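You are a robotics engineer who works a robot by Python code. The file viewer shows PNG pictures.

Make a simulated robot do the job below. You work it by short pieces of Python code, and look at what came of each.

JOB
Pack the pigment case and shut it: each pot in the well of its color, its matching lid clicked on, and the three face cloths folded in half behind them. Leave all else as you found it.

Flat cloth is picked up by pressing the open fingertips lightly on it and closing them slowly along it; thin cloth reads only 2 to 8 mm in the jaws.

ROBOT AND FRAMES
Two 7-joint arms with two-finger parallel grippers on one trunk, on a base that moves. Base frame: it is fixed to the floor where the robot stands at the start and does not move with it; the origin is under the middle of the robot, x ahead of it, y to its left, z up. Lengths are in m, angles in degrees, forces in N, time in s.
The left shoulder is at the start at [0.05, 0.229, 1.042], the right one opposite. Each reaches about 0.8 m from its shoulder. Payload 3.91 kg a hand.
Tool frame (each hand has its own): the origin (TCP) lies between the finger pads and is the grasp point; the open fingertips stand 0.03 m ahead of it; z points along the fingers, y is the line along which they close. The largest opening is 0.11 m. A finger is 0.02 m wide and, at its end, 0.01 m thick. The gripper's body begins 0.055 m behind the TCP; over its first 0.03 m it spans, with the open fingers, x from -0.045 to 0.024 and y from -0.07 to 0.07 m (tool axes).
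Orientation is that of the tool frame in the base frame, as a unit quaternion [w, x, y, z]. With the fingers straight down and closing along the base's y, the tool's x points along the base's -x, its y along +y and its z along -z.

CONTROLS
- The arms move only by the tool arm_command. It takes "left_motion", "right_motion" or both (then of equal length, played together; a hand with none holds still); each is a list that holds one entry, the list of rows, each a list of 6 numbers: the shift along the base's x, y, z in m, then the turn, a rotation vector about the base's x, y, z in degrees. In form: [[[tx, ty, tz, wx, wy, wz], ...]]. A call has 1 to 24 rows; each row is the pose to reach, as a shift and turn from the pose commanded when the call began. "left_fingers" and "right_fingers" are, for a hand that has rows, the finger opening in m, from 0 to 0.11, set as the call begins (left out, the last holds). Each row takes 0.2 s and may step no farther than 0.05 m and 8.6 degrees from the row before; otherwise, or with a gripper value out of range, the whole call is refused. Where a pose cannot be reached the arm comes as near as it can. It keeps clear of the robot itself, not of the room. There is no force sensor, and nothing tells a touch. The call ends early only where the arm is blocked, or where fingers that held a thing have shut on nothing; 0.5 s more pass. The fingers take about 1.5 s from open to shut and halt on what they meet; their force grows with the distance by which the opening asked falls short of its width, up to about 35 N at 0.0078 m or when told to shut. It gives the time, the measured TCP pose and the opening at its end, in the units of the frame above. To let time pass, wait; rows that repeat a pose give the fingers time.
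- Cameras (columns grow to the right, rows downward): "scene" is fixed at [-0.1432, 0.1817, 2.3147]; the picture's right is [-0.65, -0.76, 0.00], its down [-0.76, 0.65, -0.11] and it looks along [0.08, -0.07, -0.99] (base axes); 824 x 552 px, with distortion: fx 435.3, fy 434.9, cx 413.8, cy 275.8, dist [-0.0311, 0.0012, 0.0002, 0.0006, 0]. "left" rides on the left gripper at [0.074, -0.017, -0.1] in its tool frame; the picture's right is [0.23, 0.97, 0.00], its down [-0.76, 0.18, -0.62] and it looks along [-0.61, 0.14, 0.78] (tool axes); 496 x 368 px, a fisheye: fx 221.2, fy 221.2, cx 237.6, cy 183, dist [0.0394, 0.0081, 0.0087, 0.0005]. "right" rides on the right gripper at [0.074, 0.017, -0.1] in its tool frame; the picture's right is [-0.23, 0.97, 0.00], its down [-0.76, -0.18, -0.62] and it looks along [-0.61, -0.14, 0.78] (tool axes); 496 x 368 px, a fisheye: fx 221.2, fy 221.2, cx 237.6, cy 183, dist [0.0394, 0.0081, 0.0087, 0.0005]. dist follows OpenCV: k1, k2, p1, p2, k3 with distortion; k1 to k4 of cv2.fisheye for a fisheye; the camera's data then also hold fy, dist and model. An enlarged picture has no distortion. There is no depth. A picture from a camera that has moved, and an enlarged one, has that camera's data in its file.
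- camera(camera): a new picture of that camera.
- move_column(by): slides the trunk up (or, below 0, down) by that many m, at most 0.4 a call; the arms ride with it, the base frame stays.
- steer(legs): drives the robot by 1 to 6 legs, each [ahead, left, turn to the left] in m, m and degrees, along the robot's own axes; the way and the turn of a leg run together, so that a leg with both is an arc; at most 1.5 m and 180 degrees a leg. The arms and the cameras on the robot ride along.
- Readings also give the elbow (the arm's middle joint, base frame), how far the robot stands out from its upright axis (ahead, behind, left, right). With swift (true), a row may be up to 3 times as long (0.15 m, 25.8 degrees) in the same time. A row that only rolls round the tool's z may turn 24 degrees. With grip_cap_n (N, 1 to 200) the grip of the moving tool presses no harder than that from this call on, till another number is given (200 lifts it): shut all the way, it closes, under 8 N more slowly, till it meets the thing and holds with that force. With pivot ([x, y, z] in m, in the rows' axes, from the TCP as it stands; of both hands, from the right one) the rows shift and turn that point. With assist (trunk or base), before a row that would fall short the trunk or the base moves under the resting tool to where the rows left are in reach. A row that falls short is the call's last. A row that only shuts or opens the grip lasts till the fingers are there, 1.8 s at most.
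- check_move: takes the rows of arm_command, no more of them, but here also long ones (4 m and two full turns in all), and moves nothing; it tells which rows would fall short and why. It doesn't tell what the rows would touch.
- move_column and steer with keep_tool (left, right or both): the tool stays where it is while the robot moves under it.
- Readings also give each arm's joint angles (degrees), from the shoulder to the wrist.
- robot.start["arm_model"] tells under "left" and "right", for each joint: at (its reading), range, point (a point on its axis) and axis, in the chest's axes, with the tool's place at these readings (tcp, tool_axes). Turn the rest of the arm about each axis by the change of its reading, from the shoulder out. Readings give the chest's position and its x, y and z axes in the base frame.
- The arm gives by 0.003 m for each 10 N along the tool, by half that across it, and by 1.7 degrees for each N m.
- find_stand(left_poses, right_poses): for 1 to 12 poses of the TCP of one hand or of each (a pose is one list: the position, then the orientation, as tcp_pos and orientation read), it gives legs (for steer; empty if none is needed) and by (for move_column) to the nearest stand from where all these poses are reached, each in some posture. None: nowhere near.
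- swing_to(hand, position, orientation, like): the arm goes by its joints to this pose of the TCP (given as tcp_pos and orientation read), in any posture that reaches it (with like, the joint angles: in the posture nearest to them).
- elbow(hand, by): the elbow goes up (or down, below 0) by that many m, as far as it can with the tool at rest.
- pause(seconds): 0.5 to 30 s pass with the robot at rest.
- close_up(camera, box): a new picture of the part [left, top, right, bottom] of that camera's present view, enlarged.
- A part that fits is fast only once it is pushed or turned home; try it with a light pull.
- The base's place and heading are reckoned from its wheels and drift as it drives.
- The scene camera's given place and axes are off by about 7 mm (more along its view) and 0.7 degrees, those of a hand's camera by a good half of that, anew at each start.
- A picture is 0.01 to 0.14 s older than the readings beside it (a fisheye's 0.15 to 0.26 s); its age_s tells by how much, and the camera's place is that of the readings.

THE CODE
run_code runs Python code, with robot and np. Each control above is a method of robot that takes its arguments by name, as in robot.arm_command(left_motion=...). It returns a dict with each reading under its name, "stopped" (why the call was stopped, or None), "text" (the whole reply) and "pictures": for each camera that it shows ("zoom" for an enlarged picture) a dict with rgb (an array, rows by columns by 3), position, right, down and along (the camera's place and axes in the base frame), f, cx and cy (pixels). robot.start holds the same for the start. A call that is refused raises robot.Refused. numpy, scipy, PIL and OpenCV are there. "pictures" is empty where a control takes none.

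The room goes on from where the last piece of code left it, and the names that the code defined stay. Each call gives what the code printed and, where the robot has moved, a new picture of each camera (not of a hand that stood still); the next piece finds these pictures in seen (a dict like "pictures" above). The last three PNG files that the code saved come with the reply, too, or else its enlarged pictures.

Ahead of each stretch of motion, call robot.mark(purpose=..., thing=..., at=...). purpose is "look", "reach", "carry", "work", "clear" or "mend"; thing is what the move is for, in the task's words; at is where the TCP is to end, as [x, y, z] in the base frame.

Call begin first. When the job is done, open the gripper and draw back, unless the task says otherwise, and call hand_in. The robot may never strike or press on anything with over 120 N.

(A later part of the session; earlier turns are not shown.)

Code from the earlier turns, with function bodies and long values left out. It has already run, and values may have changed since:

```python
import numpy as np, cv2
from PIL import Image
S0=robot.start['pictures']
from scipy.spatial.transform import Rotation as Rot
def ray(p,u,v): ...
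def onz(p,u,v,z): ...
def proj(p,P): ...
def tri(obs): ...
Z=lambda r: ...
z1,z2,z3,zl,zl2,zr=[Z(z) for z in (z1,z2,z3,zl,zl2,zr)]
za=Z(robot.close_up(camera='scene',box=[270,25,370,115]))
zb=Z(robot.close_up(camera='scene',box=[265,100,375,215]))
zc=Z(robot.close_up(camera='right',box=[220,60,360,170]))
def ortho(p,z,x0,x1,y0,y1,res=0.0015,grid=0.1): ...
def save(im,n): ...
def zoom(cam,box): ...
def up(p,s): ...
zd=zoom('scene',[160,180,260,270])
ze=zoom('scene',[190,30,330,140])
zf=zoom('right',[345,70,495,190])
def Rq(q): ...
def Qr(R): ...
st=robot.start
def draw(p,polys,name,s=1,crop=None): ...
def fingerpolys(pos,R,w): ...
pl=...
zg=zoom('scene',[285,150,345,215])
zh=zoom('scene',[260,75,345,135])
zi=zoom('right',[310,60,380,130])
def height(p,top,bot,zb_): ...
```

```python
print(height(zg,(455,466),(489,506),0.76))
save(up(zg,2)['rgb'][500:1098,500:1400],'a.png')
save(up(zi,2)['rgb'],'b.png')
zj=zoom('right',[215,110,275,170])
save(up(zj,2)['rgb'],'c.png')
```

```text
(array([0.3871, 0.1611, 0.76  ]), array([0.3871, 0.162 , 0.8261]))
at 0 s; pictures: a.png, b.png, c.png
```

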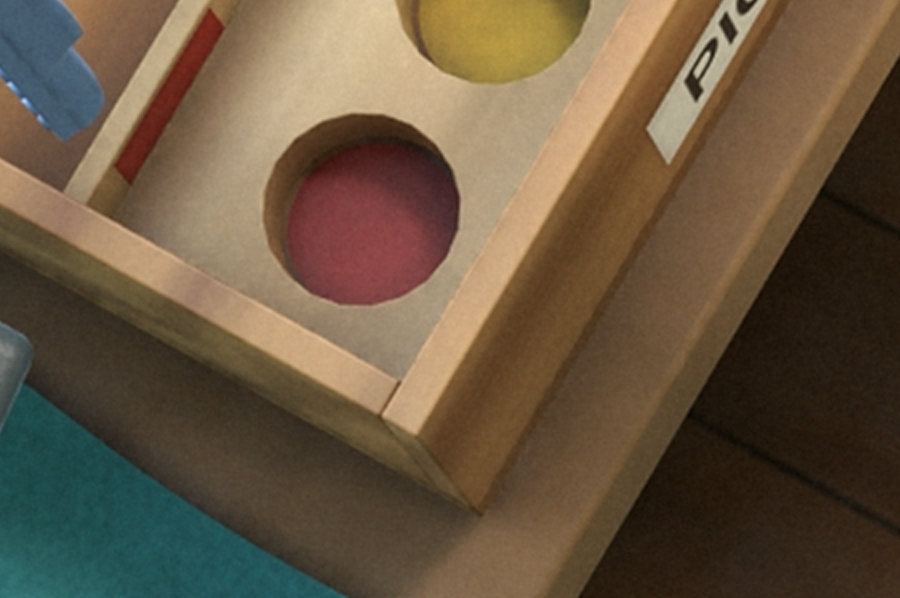

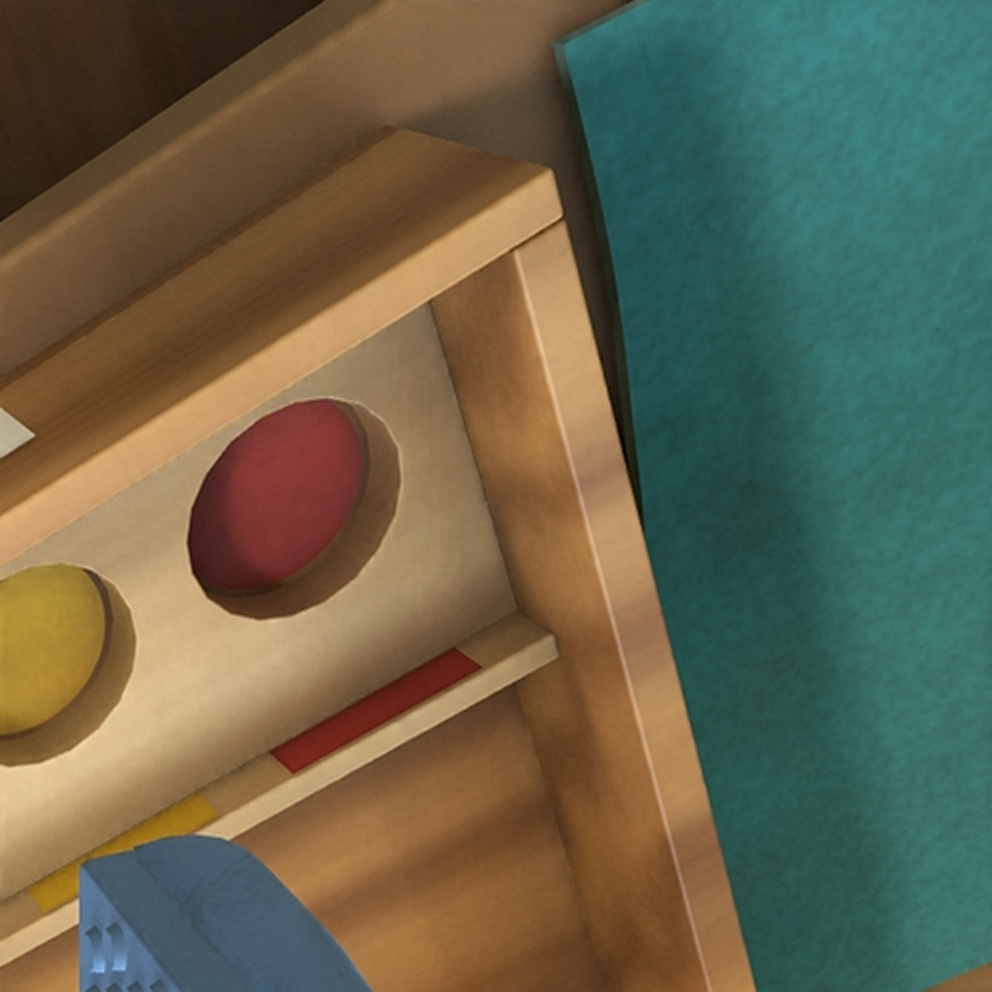

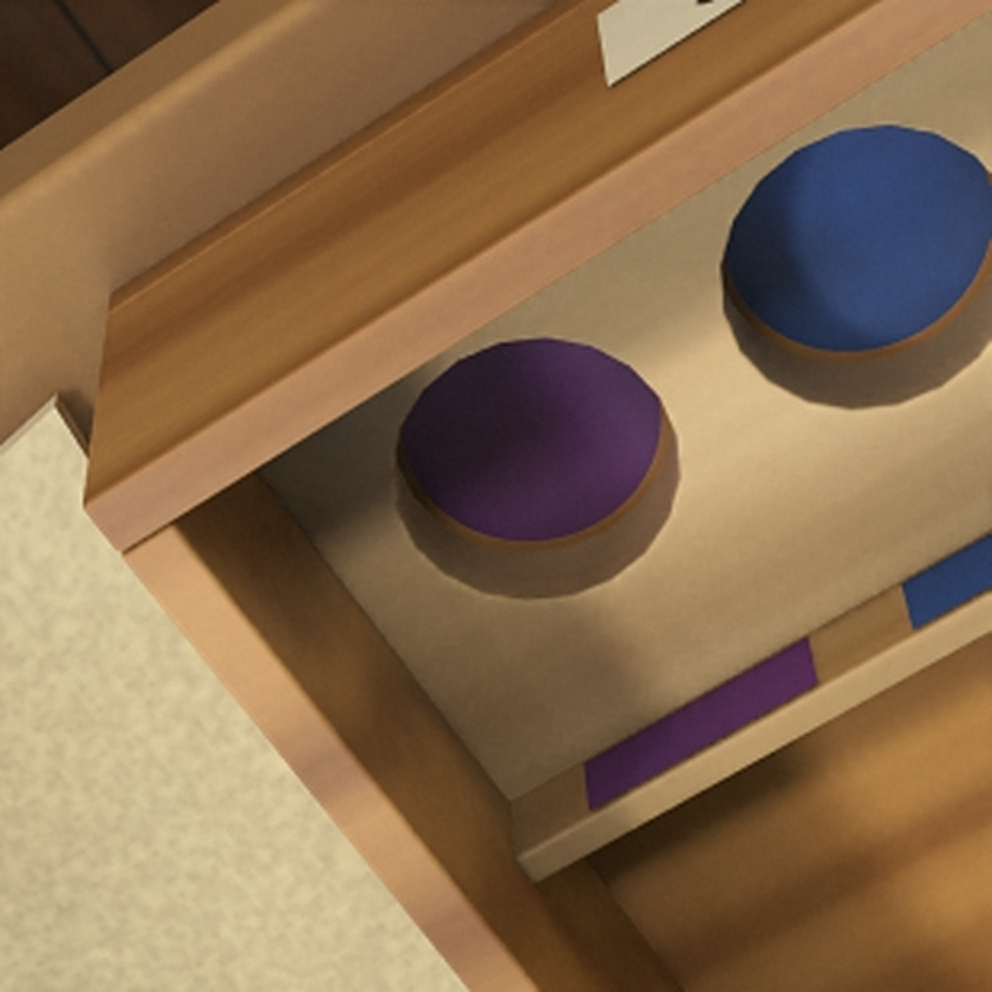

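```python
from scipy.optimize import least_squares
def corr(p,c):
    q=dict(p); R=Rot.from_rotvec(c[3:6]).as_matrix()
    q['position']=np.array(p['position'])+c[:3]
    for k in ('right','down','along'): q[k]=R@np.array(p[k])
    return q
h2=lambda x,y,ox=0,oy=0:((x+ox+0.5)/2-0.5,(y+oy+0.5)/2-0.5)
names=['ox','oy','zt','yaw','W','D','H','t','hp','ad','hd','td','hf','wa','wb0','wdb','wr']
x0=dict(ox=.387,oy=.161,zt=.76,yaw=np.radians(17.5),W=.3,D=.29,H=.066,t=.009,hp=.025,ad=.09,hd=.045,td=.005,hf=.008,wa=.05,wb0=.04,wdb=.056,wr=.021)
def cpt(m,a,b,z):
    c,s=np.cos(m['yaw']),np.sin(m['yaw'])
    return np.array([m['ox']+a*c+b*s,m['oy']+a*s-b*c,m['zt']+z])
obs=[]
def O(g,p,uv,expr,w=1): obs.append((g,p,np.array(uv,float),expr,w))
for uv,e in [((481,514),'0,0,0'),((419,434),'0,0,H'),((383,417),'t,0,H'),((400,381),'t,t,H')]: O('s',zg,h2(*uv,500,500),e)
for uv,e in [((393,125),'0,0,0'),((552,170),'0,0,H'),((563,216),'t,0,H'),((511,252),'t,t,H'),((519,611),'ad,t,hp'),((555,636),'ad,t,hd'),((558,656),'ad+td,t,hd')]: O('r',zi,h2(*uv),e)
for uv,e in [((110,295),'0,W,0'),((84,507),'0,W,H'),((122,552),'t,W,H'),((173,522),'t,W-t,H'),((511,803),'ad,W-t,hp'),((517,857),'ad,W-t,hd'),((537,881),'ad+td,W-t,hd')]: O('r',zj,h2(*uv),e)
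for uv,e in [((364,185),'D,W,H'),((371,211),'D-t,W-t,H'),((409,286),'D-t,W-t,hf')]: O('s',zh,uv,e)
O('s',zg,h2(361,209,500,500),'wa,wb0,hp'); O('s',zg,(496.5,244.5),'wa,wb0+wdb,hp'); O('s',zg,(562.5,134.5),'wa,wb0+2*wdb,hp')
O('r',zi,h2(295,508),'wa,wb0,hp',.5); O('r',zj,h2(537,468),'wa,wb0+4*wdb,hp',.5)
O('l',zl,(427,192),'0,0,H',.3); O('l',zl,(224,229),'0,W,H',.3); O('l',zl,(409.5,229),'wa,wb0,hp',.5); O('l',zl,(345,237),'wa,wb0+2*wdb,hp',.5);O('l',zl,(283,245.5),'wa,wb0+4*wdb,hp',.5);O('l',zl,(457,353),'D,0,H',.3)
free={'teal_fl':[('s',z3,(576,321)),('l',zl2,(199,177)),('r',zf,(336,210))],
 'teal_fr':[('s',z3,(685,143)),('l',zl2,(24,197)),('r',zi,h2(565,45))],
 'teal_bl':[('s',zd,(502,367)),('r',zf,(308,378))],
 'pink_br':[('s',zd,(485,407)),('l',zl2,(189,325)),('r',zf,(326,363))],
 'pink_bl':[('s',z3,(275,413)),('l',zl2,(329,313))],
 'pink_fl':[('s',z3,(454,526)),('l',zl2,(409,146))],
 'pink_fr':[('s',z3,(566,344)),('l',zl2,(217,168)),('r',zf,(361,189))],
 'beige_bl':[('s',za,(355,464)),('r',zr,(201,377))],
 'beige_br':[('s',za,(559,143)),('l',zl,(205,350))]}
tips=[(np.array([0.3458,-0.051+.059,1.1165]),(820/1.5,372/1.5)),(np.array([0.3458,-0.051-.059,1.1165]),(1052/1.5,186/1.5)),(np.array([0.3439,0.2371-.059,1.1586]),(478/1.5,620/1.5))]
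fk=list(free)
def unpack(x):
    m=dict(zip(names,x[:len(names)])); i=len(names)
    C={'s':x[i:i+6],'r':x[i+6:i+12],'l':x[i+12:i+18]}; F=x[i+18:].reshape(-1,2); return m,C,F
def res(x):
    m,C,F=unpack(x); r=[]
    for g,p,uv,e,w in obs: r+=list(w*(proj(corr(p,C[g]),cpt(m,*eval(e,{},m)))[0]-uv)/1.0)
    for k,f in zip(fk,F):
        for g,p,uv in free[k]: r+=list(0.7*(proj(corr(p,C[g]),[f[0],f[1],m['zt']+.003])[0]-np.array(uv)))
    for P,uv in tips: r+=list((proj(corr(zb,C['s']),P)[0]-np.array(uv))/6)
    r+=list(C['s'][:3]/np.array([.005,.005,.01]))+list(C['s'][3:]/np.radians(.5))
    for g in 'rl': r+=list(C[g][:3]/.004)+list(C[g][3:]/np.radians(.7))
    r.append((m['wr']-.021)*1e3)
    return np.array(r)
xi=np.r_[[x0[n] for n in names],np.zeros(18),np.array([onz(free[k][0][1],*free[k][0][2],.763)[:2] for k in fk]).ravel()]
sol=least_squares(res,xi,x_scale=0.01)
M,C0,F=unpack(sol.x)
print({k:round(v,4) for k,v in M.items()},np.degrees(M['yaw']))
for g in C0: print(g,C0[g][:3],np.degrees(C0[g][3:]))
print(np.round(sol.fun,1))
yaw=M['yaw']; U=np.array([np.cos(yaw),np.sin(yaw),0]); V=np.array([-np.sin(yaw),np.cos(yaw),0])
uvz=lambda P:np.array([P[0]*U[0]+P[1]*U[1],P[0]*V[0]+P[1]*V[1],P[2] if len(P)>2 else 0])
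for k,f in zip(fk,F): print(k,f,uvz(f))
print(uvz(cpt(M,0,0,0)))
```

```text
{'ox': np.float64(0.3776), 'oy': np.float64(0.1674), 'zt': np.float64(0.7564), 'yaw': np.float64(0.3517), 'W': np.float64(0.3122), 'D': np.float64(0.2852), 'H': np.float64(0.0661), 't': np.float64(0.0086), 'hp': np.float64(0.021), 'ad': np.float64(0.0978), 'hd': np.float64(0.0366), 'td': np.float64(0.0055), 'hf': np.float64(0.0055), 'wa': np.float64(0.0504), 'wb0': np.float64(0.0427), 'wdb': np.float64(0.0566), 'wr': np.float64(0.021)} 20.151942154372456
s [ 0.0023 -0.0004  0.0009] [ 0.2544  0.4109 -0.0032]
r [ 0.0044 -0.0012  0.0001] [-0.055  -0.8133 -0.6262]
l [ 0.0004 -0.      0.0021] [0.063  0.234  0.0517]
[ 0.2  0.4 -0.9  0.5 -0.6 -0.8  1.4 -0.3 -0.6 -0.2 -0.3  0.3  0.1  1.3
  0.7 -0.9  0.1  0.4 -0.6 -0.9  1.   0.2  0.   0.7 -0.1 -0.7 -0.2  0.3
 -0.3 -0.5  1.1 -0.1 -0.  -0.  -0.7  0.1 -0.4 -0.6 -0.   0.9  0.3 -0.2
  0.2  0.7  0.2 -0.2 -0.  -0.1 -0.3  0.7  0.2  0.1 -0.8  2.  -0.2 -0.7
  0.4  0.   0.3  0.3  0.   0.2  0.1 -0.4 -0.8 -0.1 -0.4 -1.  -0.   0.2
 -0.4  0.5 -0.2 -0.2 -0.1  0.1 -0.4 -0.5 -0.6 -2.4  0.2  0.7  0.1  0.7
 -0.8  0.8 -0.   0.7 -0.9  0.1 -0.2 -0.5  0.3 -0.3  0.9 -1.4  0.8  0.4
  0.8 -0.   0.  -0.1  0.2 -0.3  0.  -0.   0.1 -0.   0.5 -0.2 -0.5  0.3
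 -0.6 -1.4  0.5 -0.1  0.1  0.5  0.8 -0.   1.1 -0.3  0.  -0.1 -1.2 -0.9
  0.1 -0.   0.5  0.1  0.3  0.1  0. ]
teal_fl [0.2892 0.4339] [0.421  0.3077 0.    ]
teal_fr [0.3714 0.1974] [0.4167 0.0573 0.    ]
teal_bl [0.5297 0.5156] [0.6749 0.3015 0.    ]
pink_br [0.516  0.5386] [0.67   0.3279 0.    ]
pink_bl [0.434 0.774] [0.6741 0.5771 0.    ]
pink_fl [0.1933 0.6939] [0.4205 0.5848 0.    ]
pink_fr [0.2754 0.4566] [0.4158 0.3337 0.    ]
beige_bl [ 0.739  -0.0579] [ 0.6738 -0.309   0.    ]
beige_br [ 0.8218 -0.2945] [ 0.67   -0.5596  0.    ]
[0.4121 0.0271 0.7564]
at 0 s; pictures: none, as the robot has not moved
```

```python
cs=lambda p:corr(p,C0['s']); cr=lambda p:corr(p,C0['r']); cl=lambda p:corr(p,C0['l'])
ZT=M['zt']
def XYZ(u,v,z): return u*U+v*V+np.array([0,0,z])
def circ(c,r,n=48):
    t=np.linspace(0,2*np.pi,n+1); return np.array(c)+np.stack([r*np.cos(t),r*np.sin(t),0*t],1)
for n,z,t,b in [('blue',zd,(439,245),(471,261)),('purple',zd,(277,485),(313,495)),('yellow',za,(253,321),(271,356))]:
    B,T=height(cs(z),t,b,ZT); print(n,uvz(B),uvz(T))
for n,z,t in [('blue lid',zd,(546,72)),('yellow lid',zd,(494,156)),('purple lid',zd,(407,362)),('green lid',za,(387,248)),('red lid',z3,(241,376))]:
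    print(n,uvz(onz(cs(z),*t,ZT+.014)))
print('green pot',uvz(onz(cr(zr),426,316,ZT+.045)),uvz(onz(cl(zl2),58,376,ZT+.045)))
print('table rear edge',uvz(onz(cs(zd),460,0,ZT)),uvz(onz(cs(zd),120,545,ZT)),uvz(onz(cs(za),368,30,ZT)))
print('table front edge',uvz(onz(cs(zg),690,230,ZT)),uvz(onz(cs(z2),675,280,ZT)))
print('wall line',uvz(onz(cs(za),330,85,ZT)),uvz(onz(cs(zd),380,115,ZT)))
# lid corners
for nm,uv in [('R inner top',(424,62)),('R outer top',(366,33)),('L inner top',(155,490)),('L outer top',(94,455))]:
    o,d=ray(cs(ze),*uv); vv=0.0271-(0.312 if nm[0]=='R' else 0)
    t=(vv-o@V)/(d@V); print(nm,uvz(o+t*d))
print('lid hinge-side corner',uvz(onz(cs(zh),348,175,ZT+.07)))
zk=zoom('scene',[195,195,235,235]); zm=zoom('scene',[275,55,325,95]); zn=zoom('right',[420,100,490,150])
print(zk['f'],zm['f'],zn['f'])
```

```text
blue [0.7266 0.2556 0.7564] [0.7266 0.2557 0.7986]
purple [0.7335 0.4235 0.7564] [0.7336 0.4233 0.798 ]
yellow [ 0.759  -0.3458  0.7564] [ 0.7592 -0.3455  0.7966]
blue lid [0.7415 0.1342 0.7704]
yellow lid [0.7414 0.1938 0.7704]
purple lid [0.7202 0.3262 0.7704]
green lid [ 0.7244 -0.439   0.7704]
red lid [0.7278 0.5561 0.7704]
green pot [0.723  0.0663 0.8014] [0.7263 0.0712 0.8014]
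table rear edge [0.8185 0.1207 0.7564] [0.8181 0.5055 0.7564] [ 0.8186 -0.5677  0.7564]
table front edge [ 0.3989 -0.1236  0.7564] [ 0.3879 -0.4733  0.7564]
wall line [ 0.8206 -0.523   0.7564] [0.8228 0.2058 0.7564]
R inner top [ 0.7322 -0.2849  1.1068]
R outer top [ 0.7753 -0.2849  1.1038]
L inner top [0.7372 0.0271 1.0964]
L outer top [0.7784 0.0271 1.1006]
lid hinge-side corner [ 0.7029 -0.2841  0.8264]
5890.1 5782.3 556.3
at 0 s; pictures: 021_zoom.png, 022_zoom.png, 023_zoom.png
```

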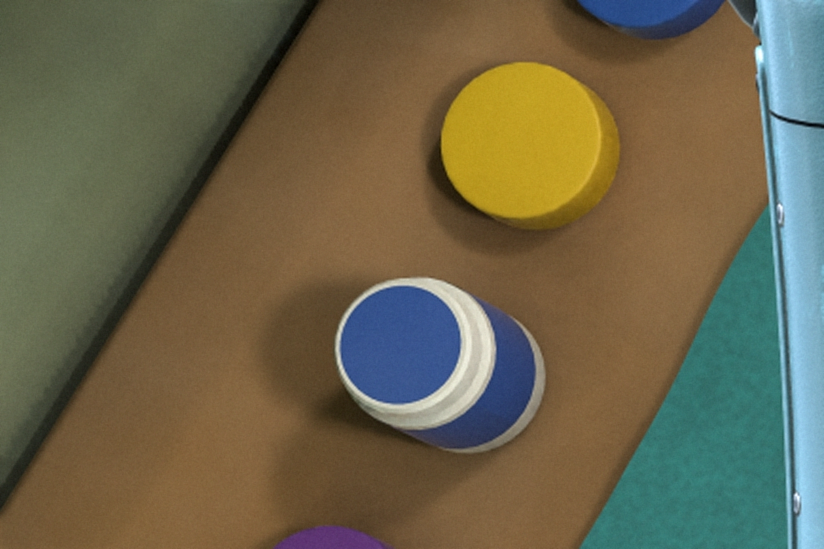

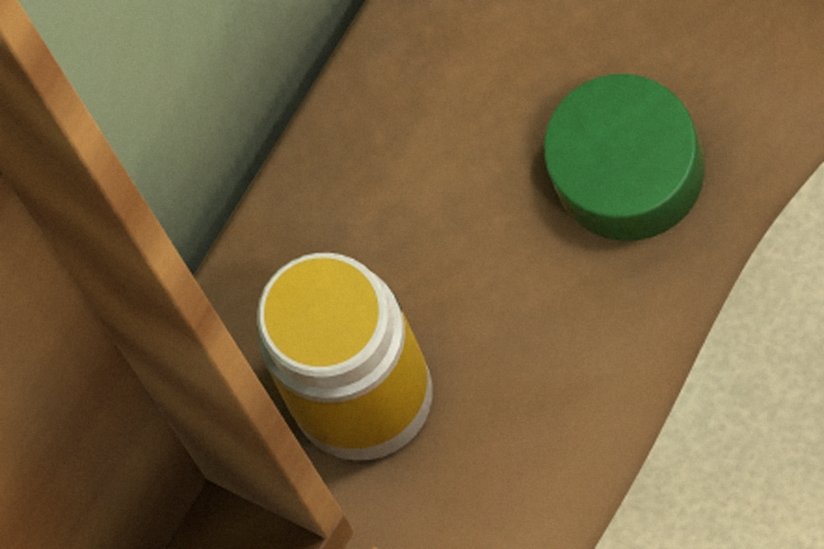

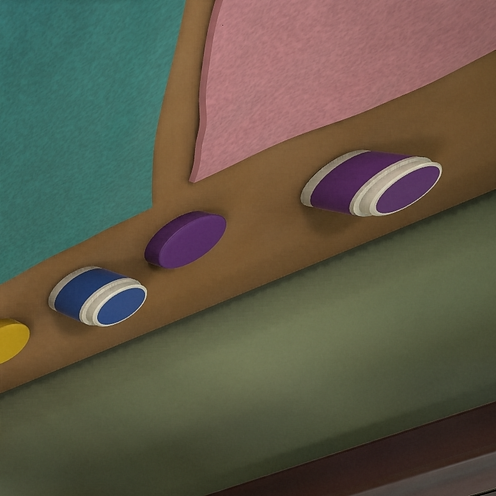

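```python
def potpolys(c,z0,rb=.0198,hb=.038,rn=.0175,h=.046,col=(255,0,0)):
    c=np.array([c[0],c[1],z0]); e=np.array([0,0,1.])
    return [(circ(c,rb),col),(circ(c+e*hb,rb),col),(circ(c+e*h,rn),col)]
def lidpolys(c,z0,r=.022,h=.013,col=(255,0,0)):
    c=np.array([c[0],c[1],z0]); e=np.array([0,0,1.])
    return [(circ(c,r),col),(circ(c+e*h,r),col)]
top=onz(cs(zk),401,344,ZT+.046); lt=onz(cs(zk),520,141,ZT+.013)
draw(cs(zk),potpolys(top,ZT)+lidpolys(lt,ZT),'a.png',s=2,crop=(300,40,660,480))
def planeline(p,a,b):
    o,d1=ray(p,*a); _,d2=ray(p,*b); n=np.cross(d1,d2); n/=np.linalg.norm(n); return o,n
def uz_line(p,a):
    o,d=ray(p,*a); return np.array([o@U,o[2]]),np.array([d@U,d[2]])
def uz_x(l1,l2):
    t=np.linalg.solve(np.array([l1[1],-l2[1]]).T,l2[0]-l1[0]); return l1[0]+t[0]*l1[1]
for nm,a in [('sill/wall border',(160,235)),('front top edge',(130,220)),('crack',(80,160))]:
    l=uz_line(cs(zd),a); print(nm,[np.round(l[0]+l[1]*(z-l[0][1])/l[1][1],3) for z in (.9,.95,1.0)])
print(uz_x(uz_line(cs(zd),(160,237)),uz_line(cl(zl2),(400,428))))
zo=zoom('scene',[60,120,240,300])
zp=zoom('right',[400,150,495,260])
```

```text
sill/wall border [array([0.81, 0.9 ]), array([0.779, 0.95 ]), array([0.748, 1.   ])]
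front top edge [array([0.829, 0.9  ]), array([0.797, 0.95 ]), array([0.766, 1.   ])]
crack [array([0.871, 0.9  ]), array([0.838, 0.95 ]), array([0.805, 1.   ])]
[0.7799 0.9476]
at 0 s; pictures: a.png
```

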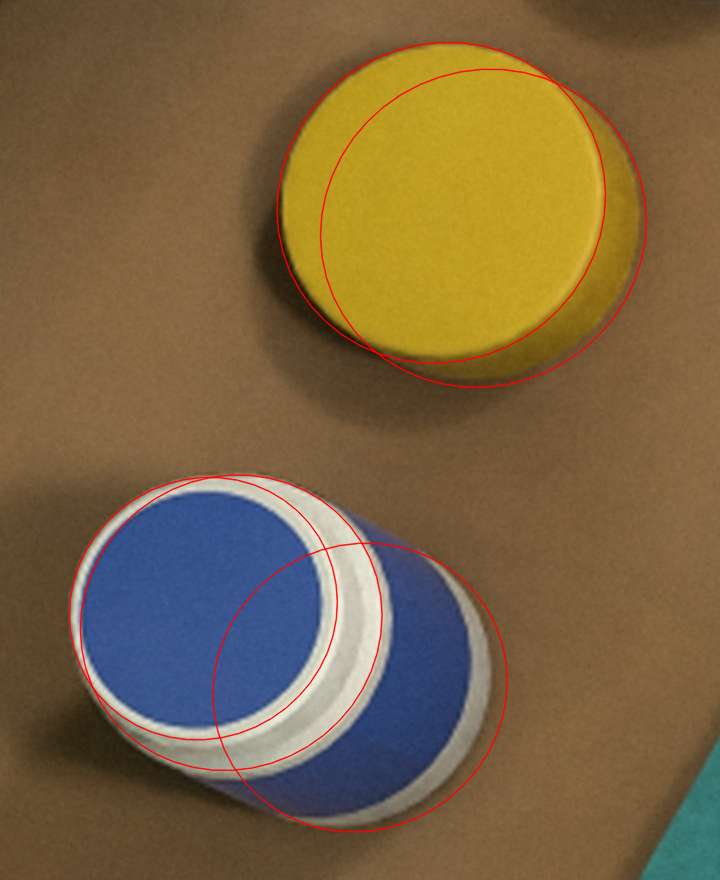

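```python
def boxpolys(lo,hi,R,pos,col):
    c=np.array([[x,y,z] for x in (lo[0],hi[0]) for y in (lo[1],hi[1]) for z in (lo[2],hi[2])])@R.T+np.array(pos)
    E=[(0,1),(2,3),(4,5),(6,7),(0,2),(1,3),(4,6),(5,7),(0,4),(1,5),(2,6),(3,7)]
    return [(c[list(e)],col) for e in E]
zq=zoom('scene',[330,75,395,150]); zs=zoom('scene',[228,150,305,215])
RR=Rq(st['right_orientation']); RL=Rq(st['left_orientation'])
pr=np.array(st['right_tcp_pos'])+C0['r'][:3]; pl_=np.array(st['left_tcp_pos'])
def gp(R,pos):
    P=boxpolys([-.045,-.06,-.11],[.024,.06,-.055],R,pos,(255,0,0))
    P+=boxpolys([-.01,.055,-.055],[.01,.065,.03],R,pos,(255,255,0))+boxpolys([-.01,-.065,-.055],[.01,-.055,.03],R,pos,(255,255,0))
    return P
draw(cs(zq),gp(RR,pr)+[(np.array([cr(S0['right'])['position']]),(0,255,0))],'a.png',s=1.6)
draw(cs(zs),gp(RL,pl_)+[(np.array([S0['left']['position']]),(0,255,0))],'b.png',s=1.6)
save(zo['rgb'],'c.png')
```

```text
at 0 s; pictures: a.png, b.png, c.png
```

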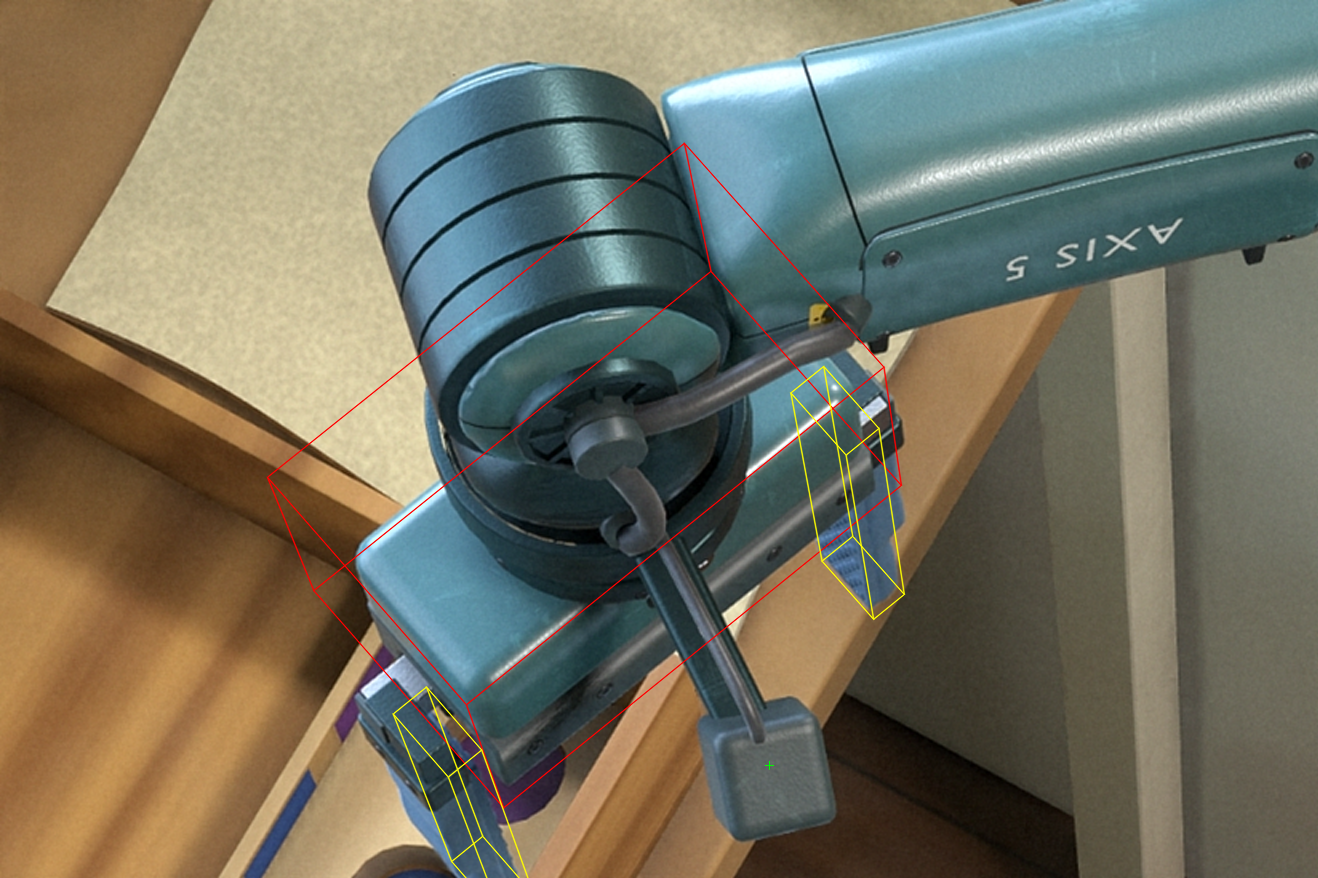

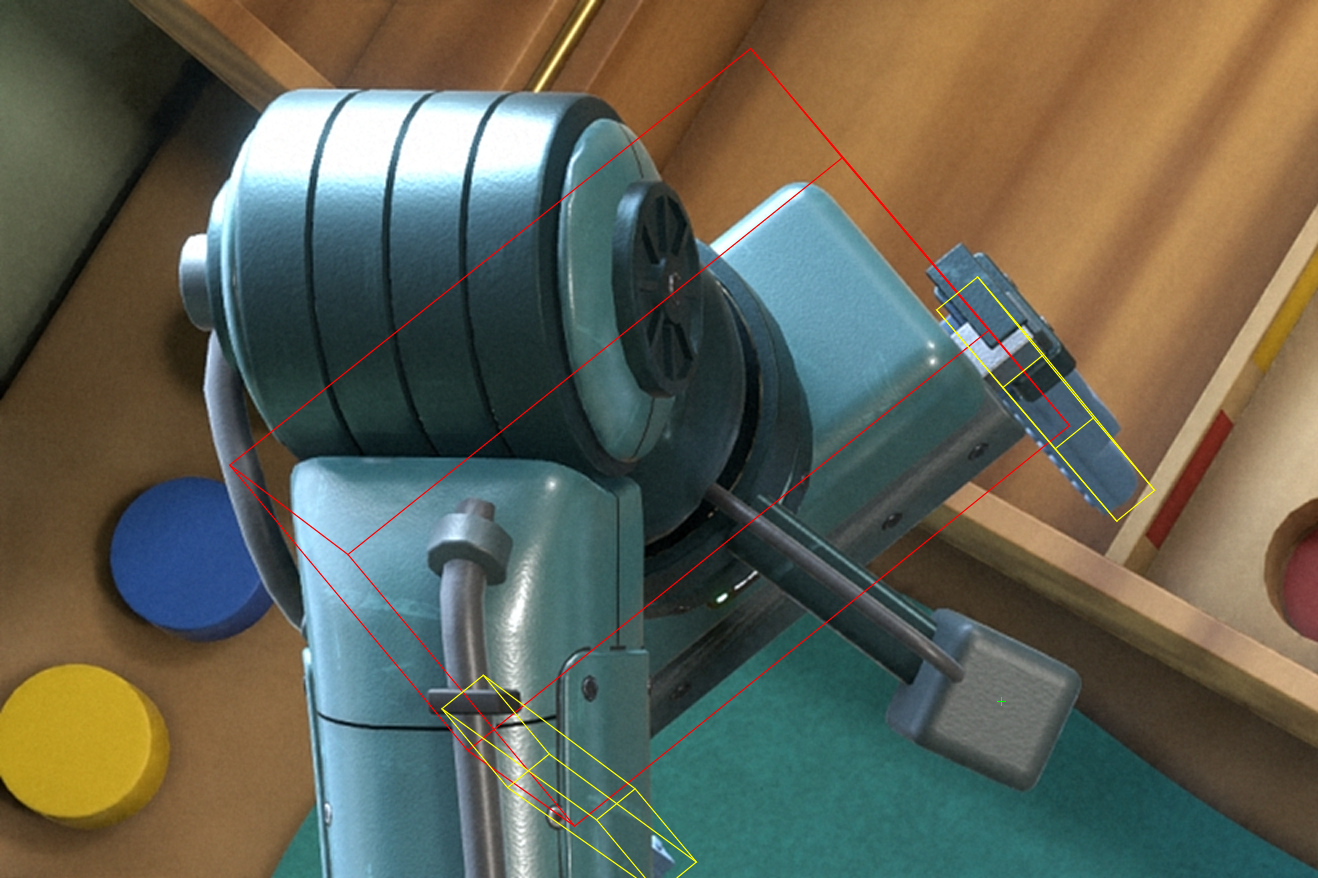

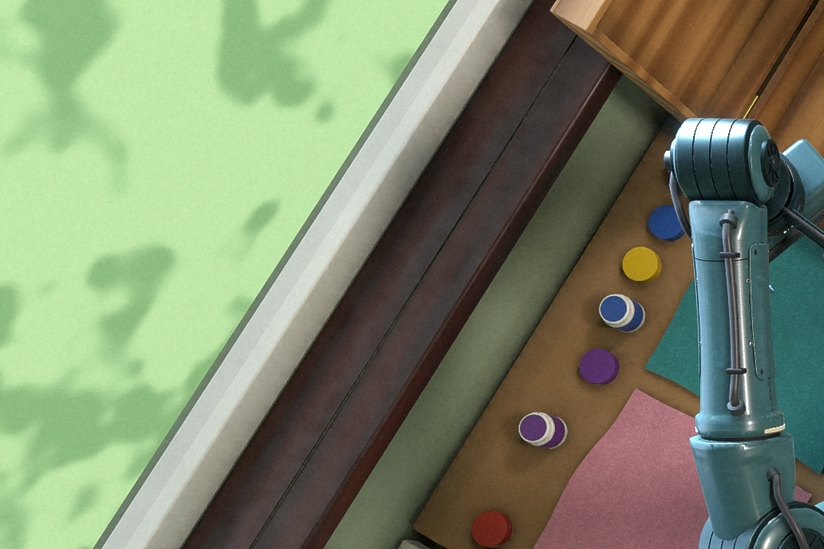

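```python
EZ=np.array([0,0,1.])
def Rt(psi,tau):
    a=yaw+np.radians(psi); t=np.radians(tau); h=np.array([np.cos(a),np.sin(a),0]); c=np.array([-np.sin(a),np.cos(a),0])
    return np.stack([-np.cos(t)*h-np.sin(t)*EZ,c,np.sin(t)*h-np.cos(t)*EZ],1)
def boxpts(lo,hi,d=0.006):
    ax=[np.linspace(l,h,max(2,int(np.ceil((h-l)/d))+1)) for l,h in zip(lo,hi)]
    G=np.stack(np.meshgrid(*ax,indexing='ij'),-1).reshape(-1,3)
    return G[np.any(np.isclose(G,lo)|np.isclose(G,hi),1)]
def sph(c,r,n=150):
    i=np.arange(n)+.5; ph=np.arccos(1-2*i/n); th=np.pi*(1+5**.5)*i
    return np.array(c)+r*np.stack([np.cos(th)*np.sin(ph),np.sin(th)*np.sin(ph),np.cos(ph)],1)
def gparts(hand,w):
    P={}
    f=[]
    for sg in (1,-1):
        for lo,hi in [((-.008,w/2,.02),(.008,w/2+.0095,.03)),((-.01,w/2,-.008),(.01,w/2+.0115,.02)),((-.0105,w/2,-.06),(.0105,w/2+.016,-.008))]:
            q=boxpts(lo,hi,.004); q[:,1]*=sg; f.append(q)
    P['fing']=np.vstack(f)
    t=np.linspace(0,2*np.pi,24,endpoint=False)
    P['body']=np.vstack([boxpts((-.024,-.059,-.11),(.024,.059,-.055)),boxpts((-.045,-.035,-.11),(-.024,.035,-.055))]+[np.stack([.042*np.cos(t),.042*np.sin(t),0*t+z],1) for z in (-.11,-.13,-.15)])
    P['wrist']=sph((0,0,-.19),.054)
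    P['cam']=sph((.078,-.017 if hand=='left' else .017,-.105),.025)
    return P
def sdbox(P,lo,hi):
    q=np.maximum(np.array(lo)-P,P-np.array(hi)); return np.linalg.norm(np.maximum(q,0),axis=1)+np.minimum(q.max(1),0)
def sdcyl(P,c,r,z0,z1):
    q=np.stack([np.hypot(P[:,0]-c[0],P[:,1]-c[1])-r,np.maximum(z0-P[:,2],P[:,2]-z1)],1); return np.linalg.norm(np.maximum(q,0),axis=1)+np.minimum(q.max(1),0)
CU,CV=0.4121,0.0271; CW,CD,CH=.312,.285,.066
well={c:np.array([CU+.0504,CV-.0427-i*.0566]) for i,c in enumerate(['red','yellow','green','blue','purple'])}
pots={'blue':(.7266,.2556),'purple':(.7335,.4235),'yellow':(.759,-.3458),'green':(.725,.069)}
lids={'blue':(.7415,.1342),'yellow':(.7414,.1938),'purple':(.7202,.3262),'green':(.7244,-.439),'red':(.7278,.5561)}
LIDANG=96.5
def env(Pw,cyls=()):
    P=np.stack([Pw@U,Pw@V,Pw[:,2]-ZT],1); D={}
    D['table']=sdbox(P,(.395,-.57,-.03),(.82,1.5,0))
    D['wall']=.823-P[:,0]
    D['sill']=sdbox(P,(.78,-.24,.185),(.9,2,.225))
    D['cab']=sdbox(P,(.15,-1.5,-1),(.9,-.565,.17))
    D['front']=sdbox(P,(CU,CV-CW,0),(CU+.009,CV,CH)); D['rear']=sdbox(P,(CU+CD-.009,CV-CW,0),(CU+CD,CV,CH))
    D['lside']=sdbox(P,(CU,CV-.009,0),(CU+CD,CV,CH)); D['rside']=sdbox(P,(CU,CV-CW,0),(CU+CD,CV-CW+.009,CH))
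    D['plate']=sdbox(P,(CU,CV-CW,0),(CU+.098,CV,.021)); D['div']=sdbox(P,(CU+.098,CV-CW,0),(CU+.1035,CV,.037)); D['floor']=sdbox(P,(CU,CV-CW,0),(CU+CD,CV,.009))
    a=np.radians(LIDANG); e1=np.array([-np.cos(a),np.sin(a)]); e2=np.array([np.sin(a),np.cos(a)]); q=P[:,[0,2]]-np.array([CU+CD+.004,CH+.002])
    D['lid']=sdbox(np.stack([q@e1,P[:,1],q@e2],1),(0,CV-CW,0),(.285,CV,.045))
    for i,(c,r,z0,z1) in enumerate(cyls): D['cyl%d'%i]=sdcyl(P,c,r,z0,z1)
    return D
def clear(hand,pos,R,w,cyls=(),skip=(),n=3):
    out=[]
    for k,p in gparts(hand,w).items():
        for e,d in env(p@R.T+pos,cyls).items():
            if (k,e) not in skip: out.append((round(float(d.min()),4),k,e))
    return sorted(out)[:n]
def tcp_for(c,h,R,g=.018): return XYZ(c[0],c[1],ZT+h)-R[:,2]*g
inw=lambda ex,top=.054:[(well[c],.022,.009,top) for c in well if c not in (ex,'red')]
sk=[('fing','plate'),('fing','table'),('fing','floor')]
for hand,c,ps in [('right','yellow',(20,30,40,50,60)),('left','green',(-45,-55,-65,-75,-85))]:
    for tau in (15,20,25,30):
        for psi in ps:
            R=Rt(psi,tau); print(c,tau,psi,clear(hand,tcp_for(pots[c],.031,R),R,.06,skip=sk,n=2))
for hand,c,sg in [('right','yellow',1),('left','purple',-1),('left','blue',-1)]:
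    for tau in (15,20,25):
        for psi in (30,45,60,75,90):
            R=Rt(sg*psi,tau); print('well',c,tau,sg*psi,clear(hand,tcp_for(well[c],.040,R),R,.048,inw(c),skip=sk,n=2))
```

```text
yellow 15 20 [(0.004, 'body', 'lid'), (0.0169, 'fing', 'lid')]
yellow 15 30 [(0.0077, 'body', 'lid'), (0.0199, 'fing', 'lid')]
yellow 15 40 [(0.0129, 'body', 'lid'), (0.0227, 'body', 'wall')]
yellow 15 50 [(0.016, 'body', 'wall'), (0.0196, 'body', 'lid')]
yellow 15 60 [(0.0108, 'body', 'wall'), (0.0221, 'body', 'lid')]
yellow 20 20 [(0.0063, 'body', 'lid'), (0.0178, 'fing', 'lid')]
yellow 20 30 [(0.011, 'body', 'lid'), (0.0211, 'fing', 'lid')]
yellow 20 40 [(0.0173, 'body', 'lid'), (0.0257, 'fing', 'lid')]
yellow 20 50 [(0.0204, 'body', 'wall'), (0.0248, 'body', 'lid')]
yellow 20 60 [(0.0141, 'body', 'wall'), (0.023, 'fing', 'wall')]
yellow 25 20 [(0.0086, 'body', 'lid'), (0.0187, 'fing', 'lid')]
yellow 25 30 [(0.0144, 'body', 'lid'), (0.0224, 'fing', 'lid')]
yellow 25 40 [(0.0216, 'body', 'lid'), (0.0272, 'fing', 'lid')]
yellow 25 50 [(0.0247, 'body', 'wall'), (0.0258, 'fing', 'wall')]
yellow 25 60 [(0.0175, 'body', 'wall'), (0.0231, 'fing', 'wall')]
yellow 30 20 [(0.0108, 'body', 'lid'), (0.0196, 'fing', 'lid')]
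yellow 30 30 [(0.0177, 'body', 'lid'), (0.0237, 'fing', 'lid')]
yellow 30 40 [(0.0258, 'body', 'lid'), (0.0287, 'fing', 'wall')]
yellow 30 50 [(0.0254, 'fing', 'wall'), (0.0289, 'body', 'wall')]
yellow 30 60 [(0.0208, 'body', 'wall'), (0.0232, 'fing', 'wall')]
green 15 -45 [(-0.0002, 'body', 'lid'), (0.007, 'fing', 'lside')]
green 15 -55 [(0.0017, 'body', 'lid'), (0.0098, 'fing', 'lside')]
green 15 -65 [(0.0055, 'body', 'lid'), (0.0151, 'fing', 'lside')]
green 15 -75 [(0.011, 'body', 'lid'), (0.0158, 'wrist', 'sill')]
green 15 -85 [(0.0067, 'wrist', 'sill'), (0.0156, 'body', 'lid')]
green 20 -45 [(0.0049, 'body', 'lid'), (0.0079, 'fing', 'lside')]
green 20 -55 [(0.0076, 'body', 'lid'), (0.0098, 'fing', 'lside')]
green 20 -65 [(0.0128, 'body', 'lid'), (0.0147, 'fing', 'lside')]
green 20 -75 [(0.0183, 'body', 'lid'), (0.0201, 'wrist', 'sill')]
green 20 -85 [(0.0082, 'wrist', 'sill'), (0.0182, 'body', 'sill')]
green 25 -45 [(0.0079, 'fing', 'lside'), (0.0079, 'fing', 'rear')]
green 25 -55 [(0.0095, 'fing', 'lside'), (0.0095, 'fing', 'rear')]
green 25 -65 [(0.014, 'fing', 'lside'), (0.014, 'fing', 'rear')]
green 25 -75 [(0.0198, 'fing', 'lside'), (0.0198, 'fing', 'rear')]
green 25 -85 [(0.0091, 'wrist', 'sill'), (0.0194, 'body', 'sill')]
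green 30 -45 [(0.0079, 'fing', 'lside'), (0.0079, 'fing', 'rear')]
green 30 -55 [(0.0091, 'fing', 'lside'), (0.0091, 'fing', 'rear')]
green 30 -65 [(0.0135, 'fing', 'lside'), (0.0135, 'fing', 'rear')]
green 30 -75 [(0.0192, 'fing', 'lside'), (0.0192, 'fing', 'rear')]
green 30 -85 [(0.0105, 'wrist', 'sill'), (0.0213, 'body', 'sill')]
well yellow 15 30 [(-0.0018, 'fing', 'cyl0'), (0.0059, 'fing', 'front')]
well yellow 15 45 [(0.0005, 'fing', 'front'), (0.0042, 'fing', 'cyl0')]
well yellow 15 60 [(-0.0017, 'fing', 'front'), (0.0123, 'fing', 'div')]
well yellow 15 75 [(-0.0016, 'fing', 'front'), (0.0113, 'fing', 'div')]
well yellow 15 90 [(0.0014, 'fing', 'front'), (0.0121, 'fing', 'div')]
well yellow 20 30 [(-0.0025, 'fing', 'cyl0'), (0.0036, 'fing', 'front')]
well yellow 20 45 [(-0.0011, 'fing', 'front'), (0.0029, 'fing', 'cyl0')]
well yellow 20 60 [(-0.0026, 'fing', 'front'), (0.0106, 'fing', 'cyl0')]
well yellow 20 75 [(-0.0021, 'fing', 'front'), (0.0116, 'fing', 'div')]
well yellow 20 90 [(0.0014, 'fing', 'front'), (0.0121, 'fing', 'div')]
well yellow 25 30 [(-0.003, 'fing', 'cyl0'), (0.0008, 'fing', 'front')]
well yellow 25 45 [(-0.0026, 'fing', 'front'), (0.0017, 'fing', 'cyl0')]
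well yellow 25 60 [(-0.0035, 'fing', 'front'), (0.0083, 'fing', 'cyl0')]
well yellow 25 75 [(-0.003, 'fing', 'front'), (0.012, 'fing', 'div')]
well yellow 25 90 [(0.0014, 'fing', 'front'), (0.0121, 'fing', 'div')]
well purple 15 -30 [(-0.0019, 'fing', 'rside'), (-0.0018, 'fing', 'cyl2')]
well purple 15 -45 [(0.0005, 'fing', 'front'), (0.0016, 'fing', 'rside')]
well purple 15 -60 [(-0.0017, 'fing', 'front'), (0.0073, 'fing', 'rside')]
well purple 15 -75 [(-0.0016, 'fing', 'front'), (0.0113, 'fing', 'div')]
well purple 15 -90 [(0.0014, 'fing', 'front'), (0.0121, 'fing', 'div')]
well purple 20 -30 [(-0.0025, 'fing', 'cyl2'), (-0.0019, 'fing', 'rside')]
well purple 20 -45 [(-0.0011, 'fing', 'front'), (0.0017, 'fing', 'rside')]
well purple 20 -60 [(-0.0026, 'fing', 'front'), (0.0071, 'fing', 'rside')]
well purple 20 -75 [(-0.0021, 'fing', 'front'), (0.0116, 'fing', 'div')]
well purple 20 -90 [(0.0014, 'fing', 'front'), (0.0121, 'fing', 'div')]
well purple 25 -30 [(-0.003, 'fing', 'cyl2'), (-0.0018, 'fing', 'rside')]
well purple 25 -45 [(-0.0026, 'fing', 'front'), (0.0015, 'fing', 'rside')]
well purple 25 -60 [(-0.0035, 'fing', 'front'), (0.0065, 'fing', 'rside')]
well purple 25 -75 [(-0.003, 'fing', 'front'), (0.012, 'fing', 'div')]
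well purple 25 -90 [(0.0014, 'fing', 'front'), (0.0121, 'fing', 'div')]
well blue 15 -30 [(-0.0018, 'fing', 'cyl1'), (0.0006, 'fing', 'cyl2')]
well blue 15 -45 [(0.0005, 'fing', 'front'), (0.0042, 'fing', 'cyl1')]
well blue 15 -60 [(-0.0017, 'fing', 'front'), (0.0123, 'fing', 'div')]
well blue 15 -75 [(-0.0016, 'fing', 'front'), (0.0113, 'fing', 'div')]
well blue 15 -90 [(0.0014, 'fing', 'front'), (0.0121, 'fing', 'div')]
well blue 20 -30 [(-0.0025, 'fing', 'cyl1'), (0.0007, 'fing', 'cyl2')]
well blue 20 -45 [(-0.0011, 'fing', 'front'), (0.0029, 'fing', 'cyl1')]
well blue 20 -60 [(-0.0026, 'fing', 'front'), (0.0106, 'fing', 'cyl1')]
well blue 20 -75 [(-0.0021, 'fing', 'front'), (0.0116, 'fing', 'div')]
well blue 20 -90 [(0.0014, 'fing', 'front'), (0.0121, 'fing', 'div')]
well blue 25 -30 [(-0.003, 'fing', 'cyl1'), (0.0003, 'fing', 'cyl2')]
well blue 25 -45 [(-0.0026, 'fing', 'front'), (0.0017, 'fing', 'cyl1')]
well blue 25 -60 [(-0.0035, 'fing', 'front'), (0.0083, 'fing', 'cyl1')]
well blue 25 -75 [(-0.003, 'fing', 'front'), (0.012, 'fing', 'div')]
well blue 25 -90 [(0.0014, 'fing', 'front'), (0.0121, 'fing', 'div')]
at 0 s; pictures: none, as the robot has not moved
```

```python
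fr1=zoom('right',[300,105,420,215]); fr2=zoom('right',[80,140,190,250])
fl1=zoom('left',[60,115,175,225]); fl2=zoom('left',[290,145,400,255])
def fp(R,pos,w=.11):
    P=[]
    for sg in (1,-1):
        for z in (.03,0,-.03):
            loc=np.array([[-.01,sg*w/2,z],[.01,sg*w/2,z],[.01,sg*(w/2+.01),z],[.01,sg*(w/2+.015),z]])
            P.append((loc@R.T+np.array(pos),(255,0,0)))
    return P
def imdraw(p,polys,s=1):
    draw(p,polys,'_t.png',s); import os; im=np.array(Image.open('_t.png')); os.remove('_t.png'); return im
save(np.hstack([imdraw(fr2,fp(RR,st['right_tcp_pos']),1.6),imdraw(fr1,fp(RR,st['right_tcp_pos']),1.6)]),'a.png')
save(np.hstack([imdraw(fl1,fp(RL,st['left_tcp_pos']),1.6),imdraw(fl2,fp(RL,st['left_tcp_pos']),1.6)]),'b.png')
ft=zoom('left',[0,80,50,150]); save(up(ft,1.6)['rgb'],'c.png')
```

```text
at 0 s; pictures: a.png, b.png, c.png
```

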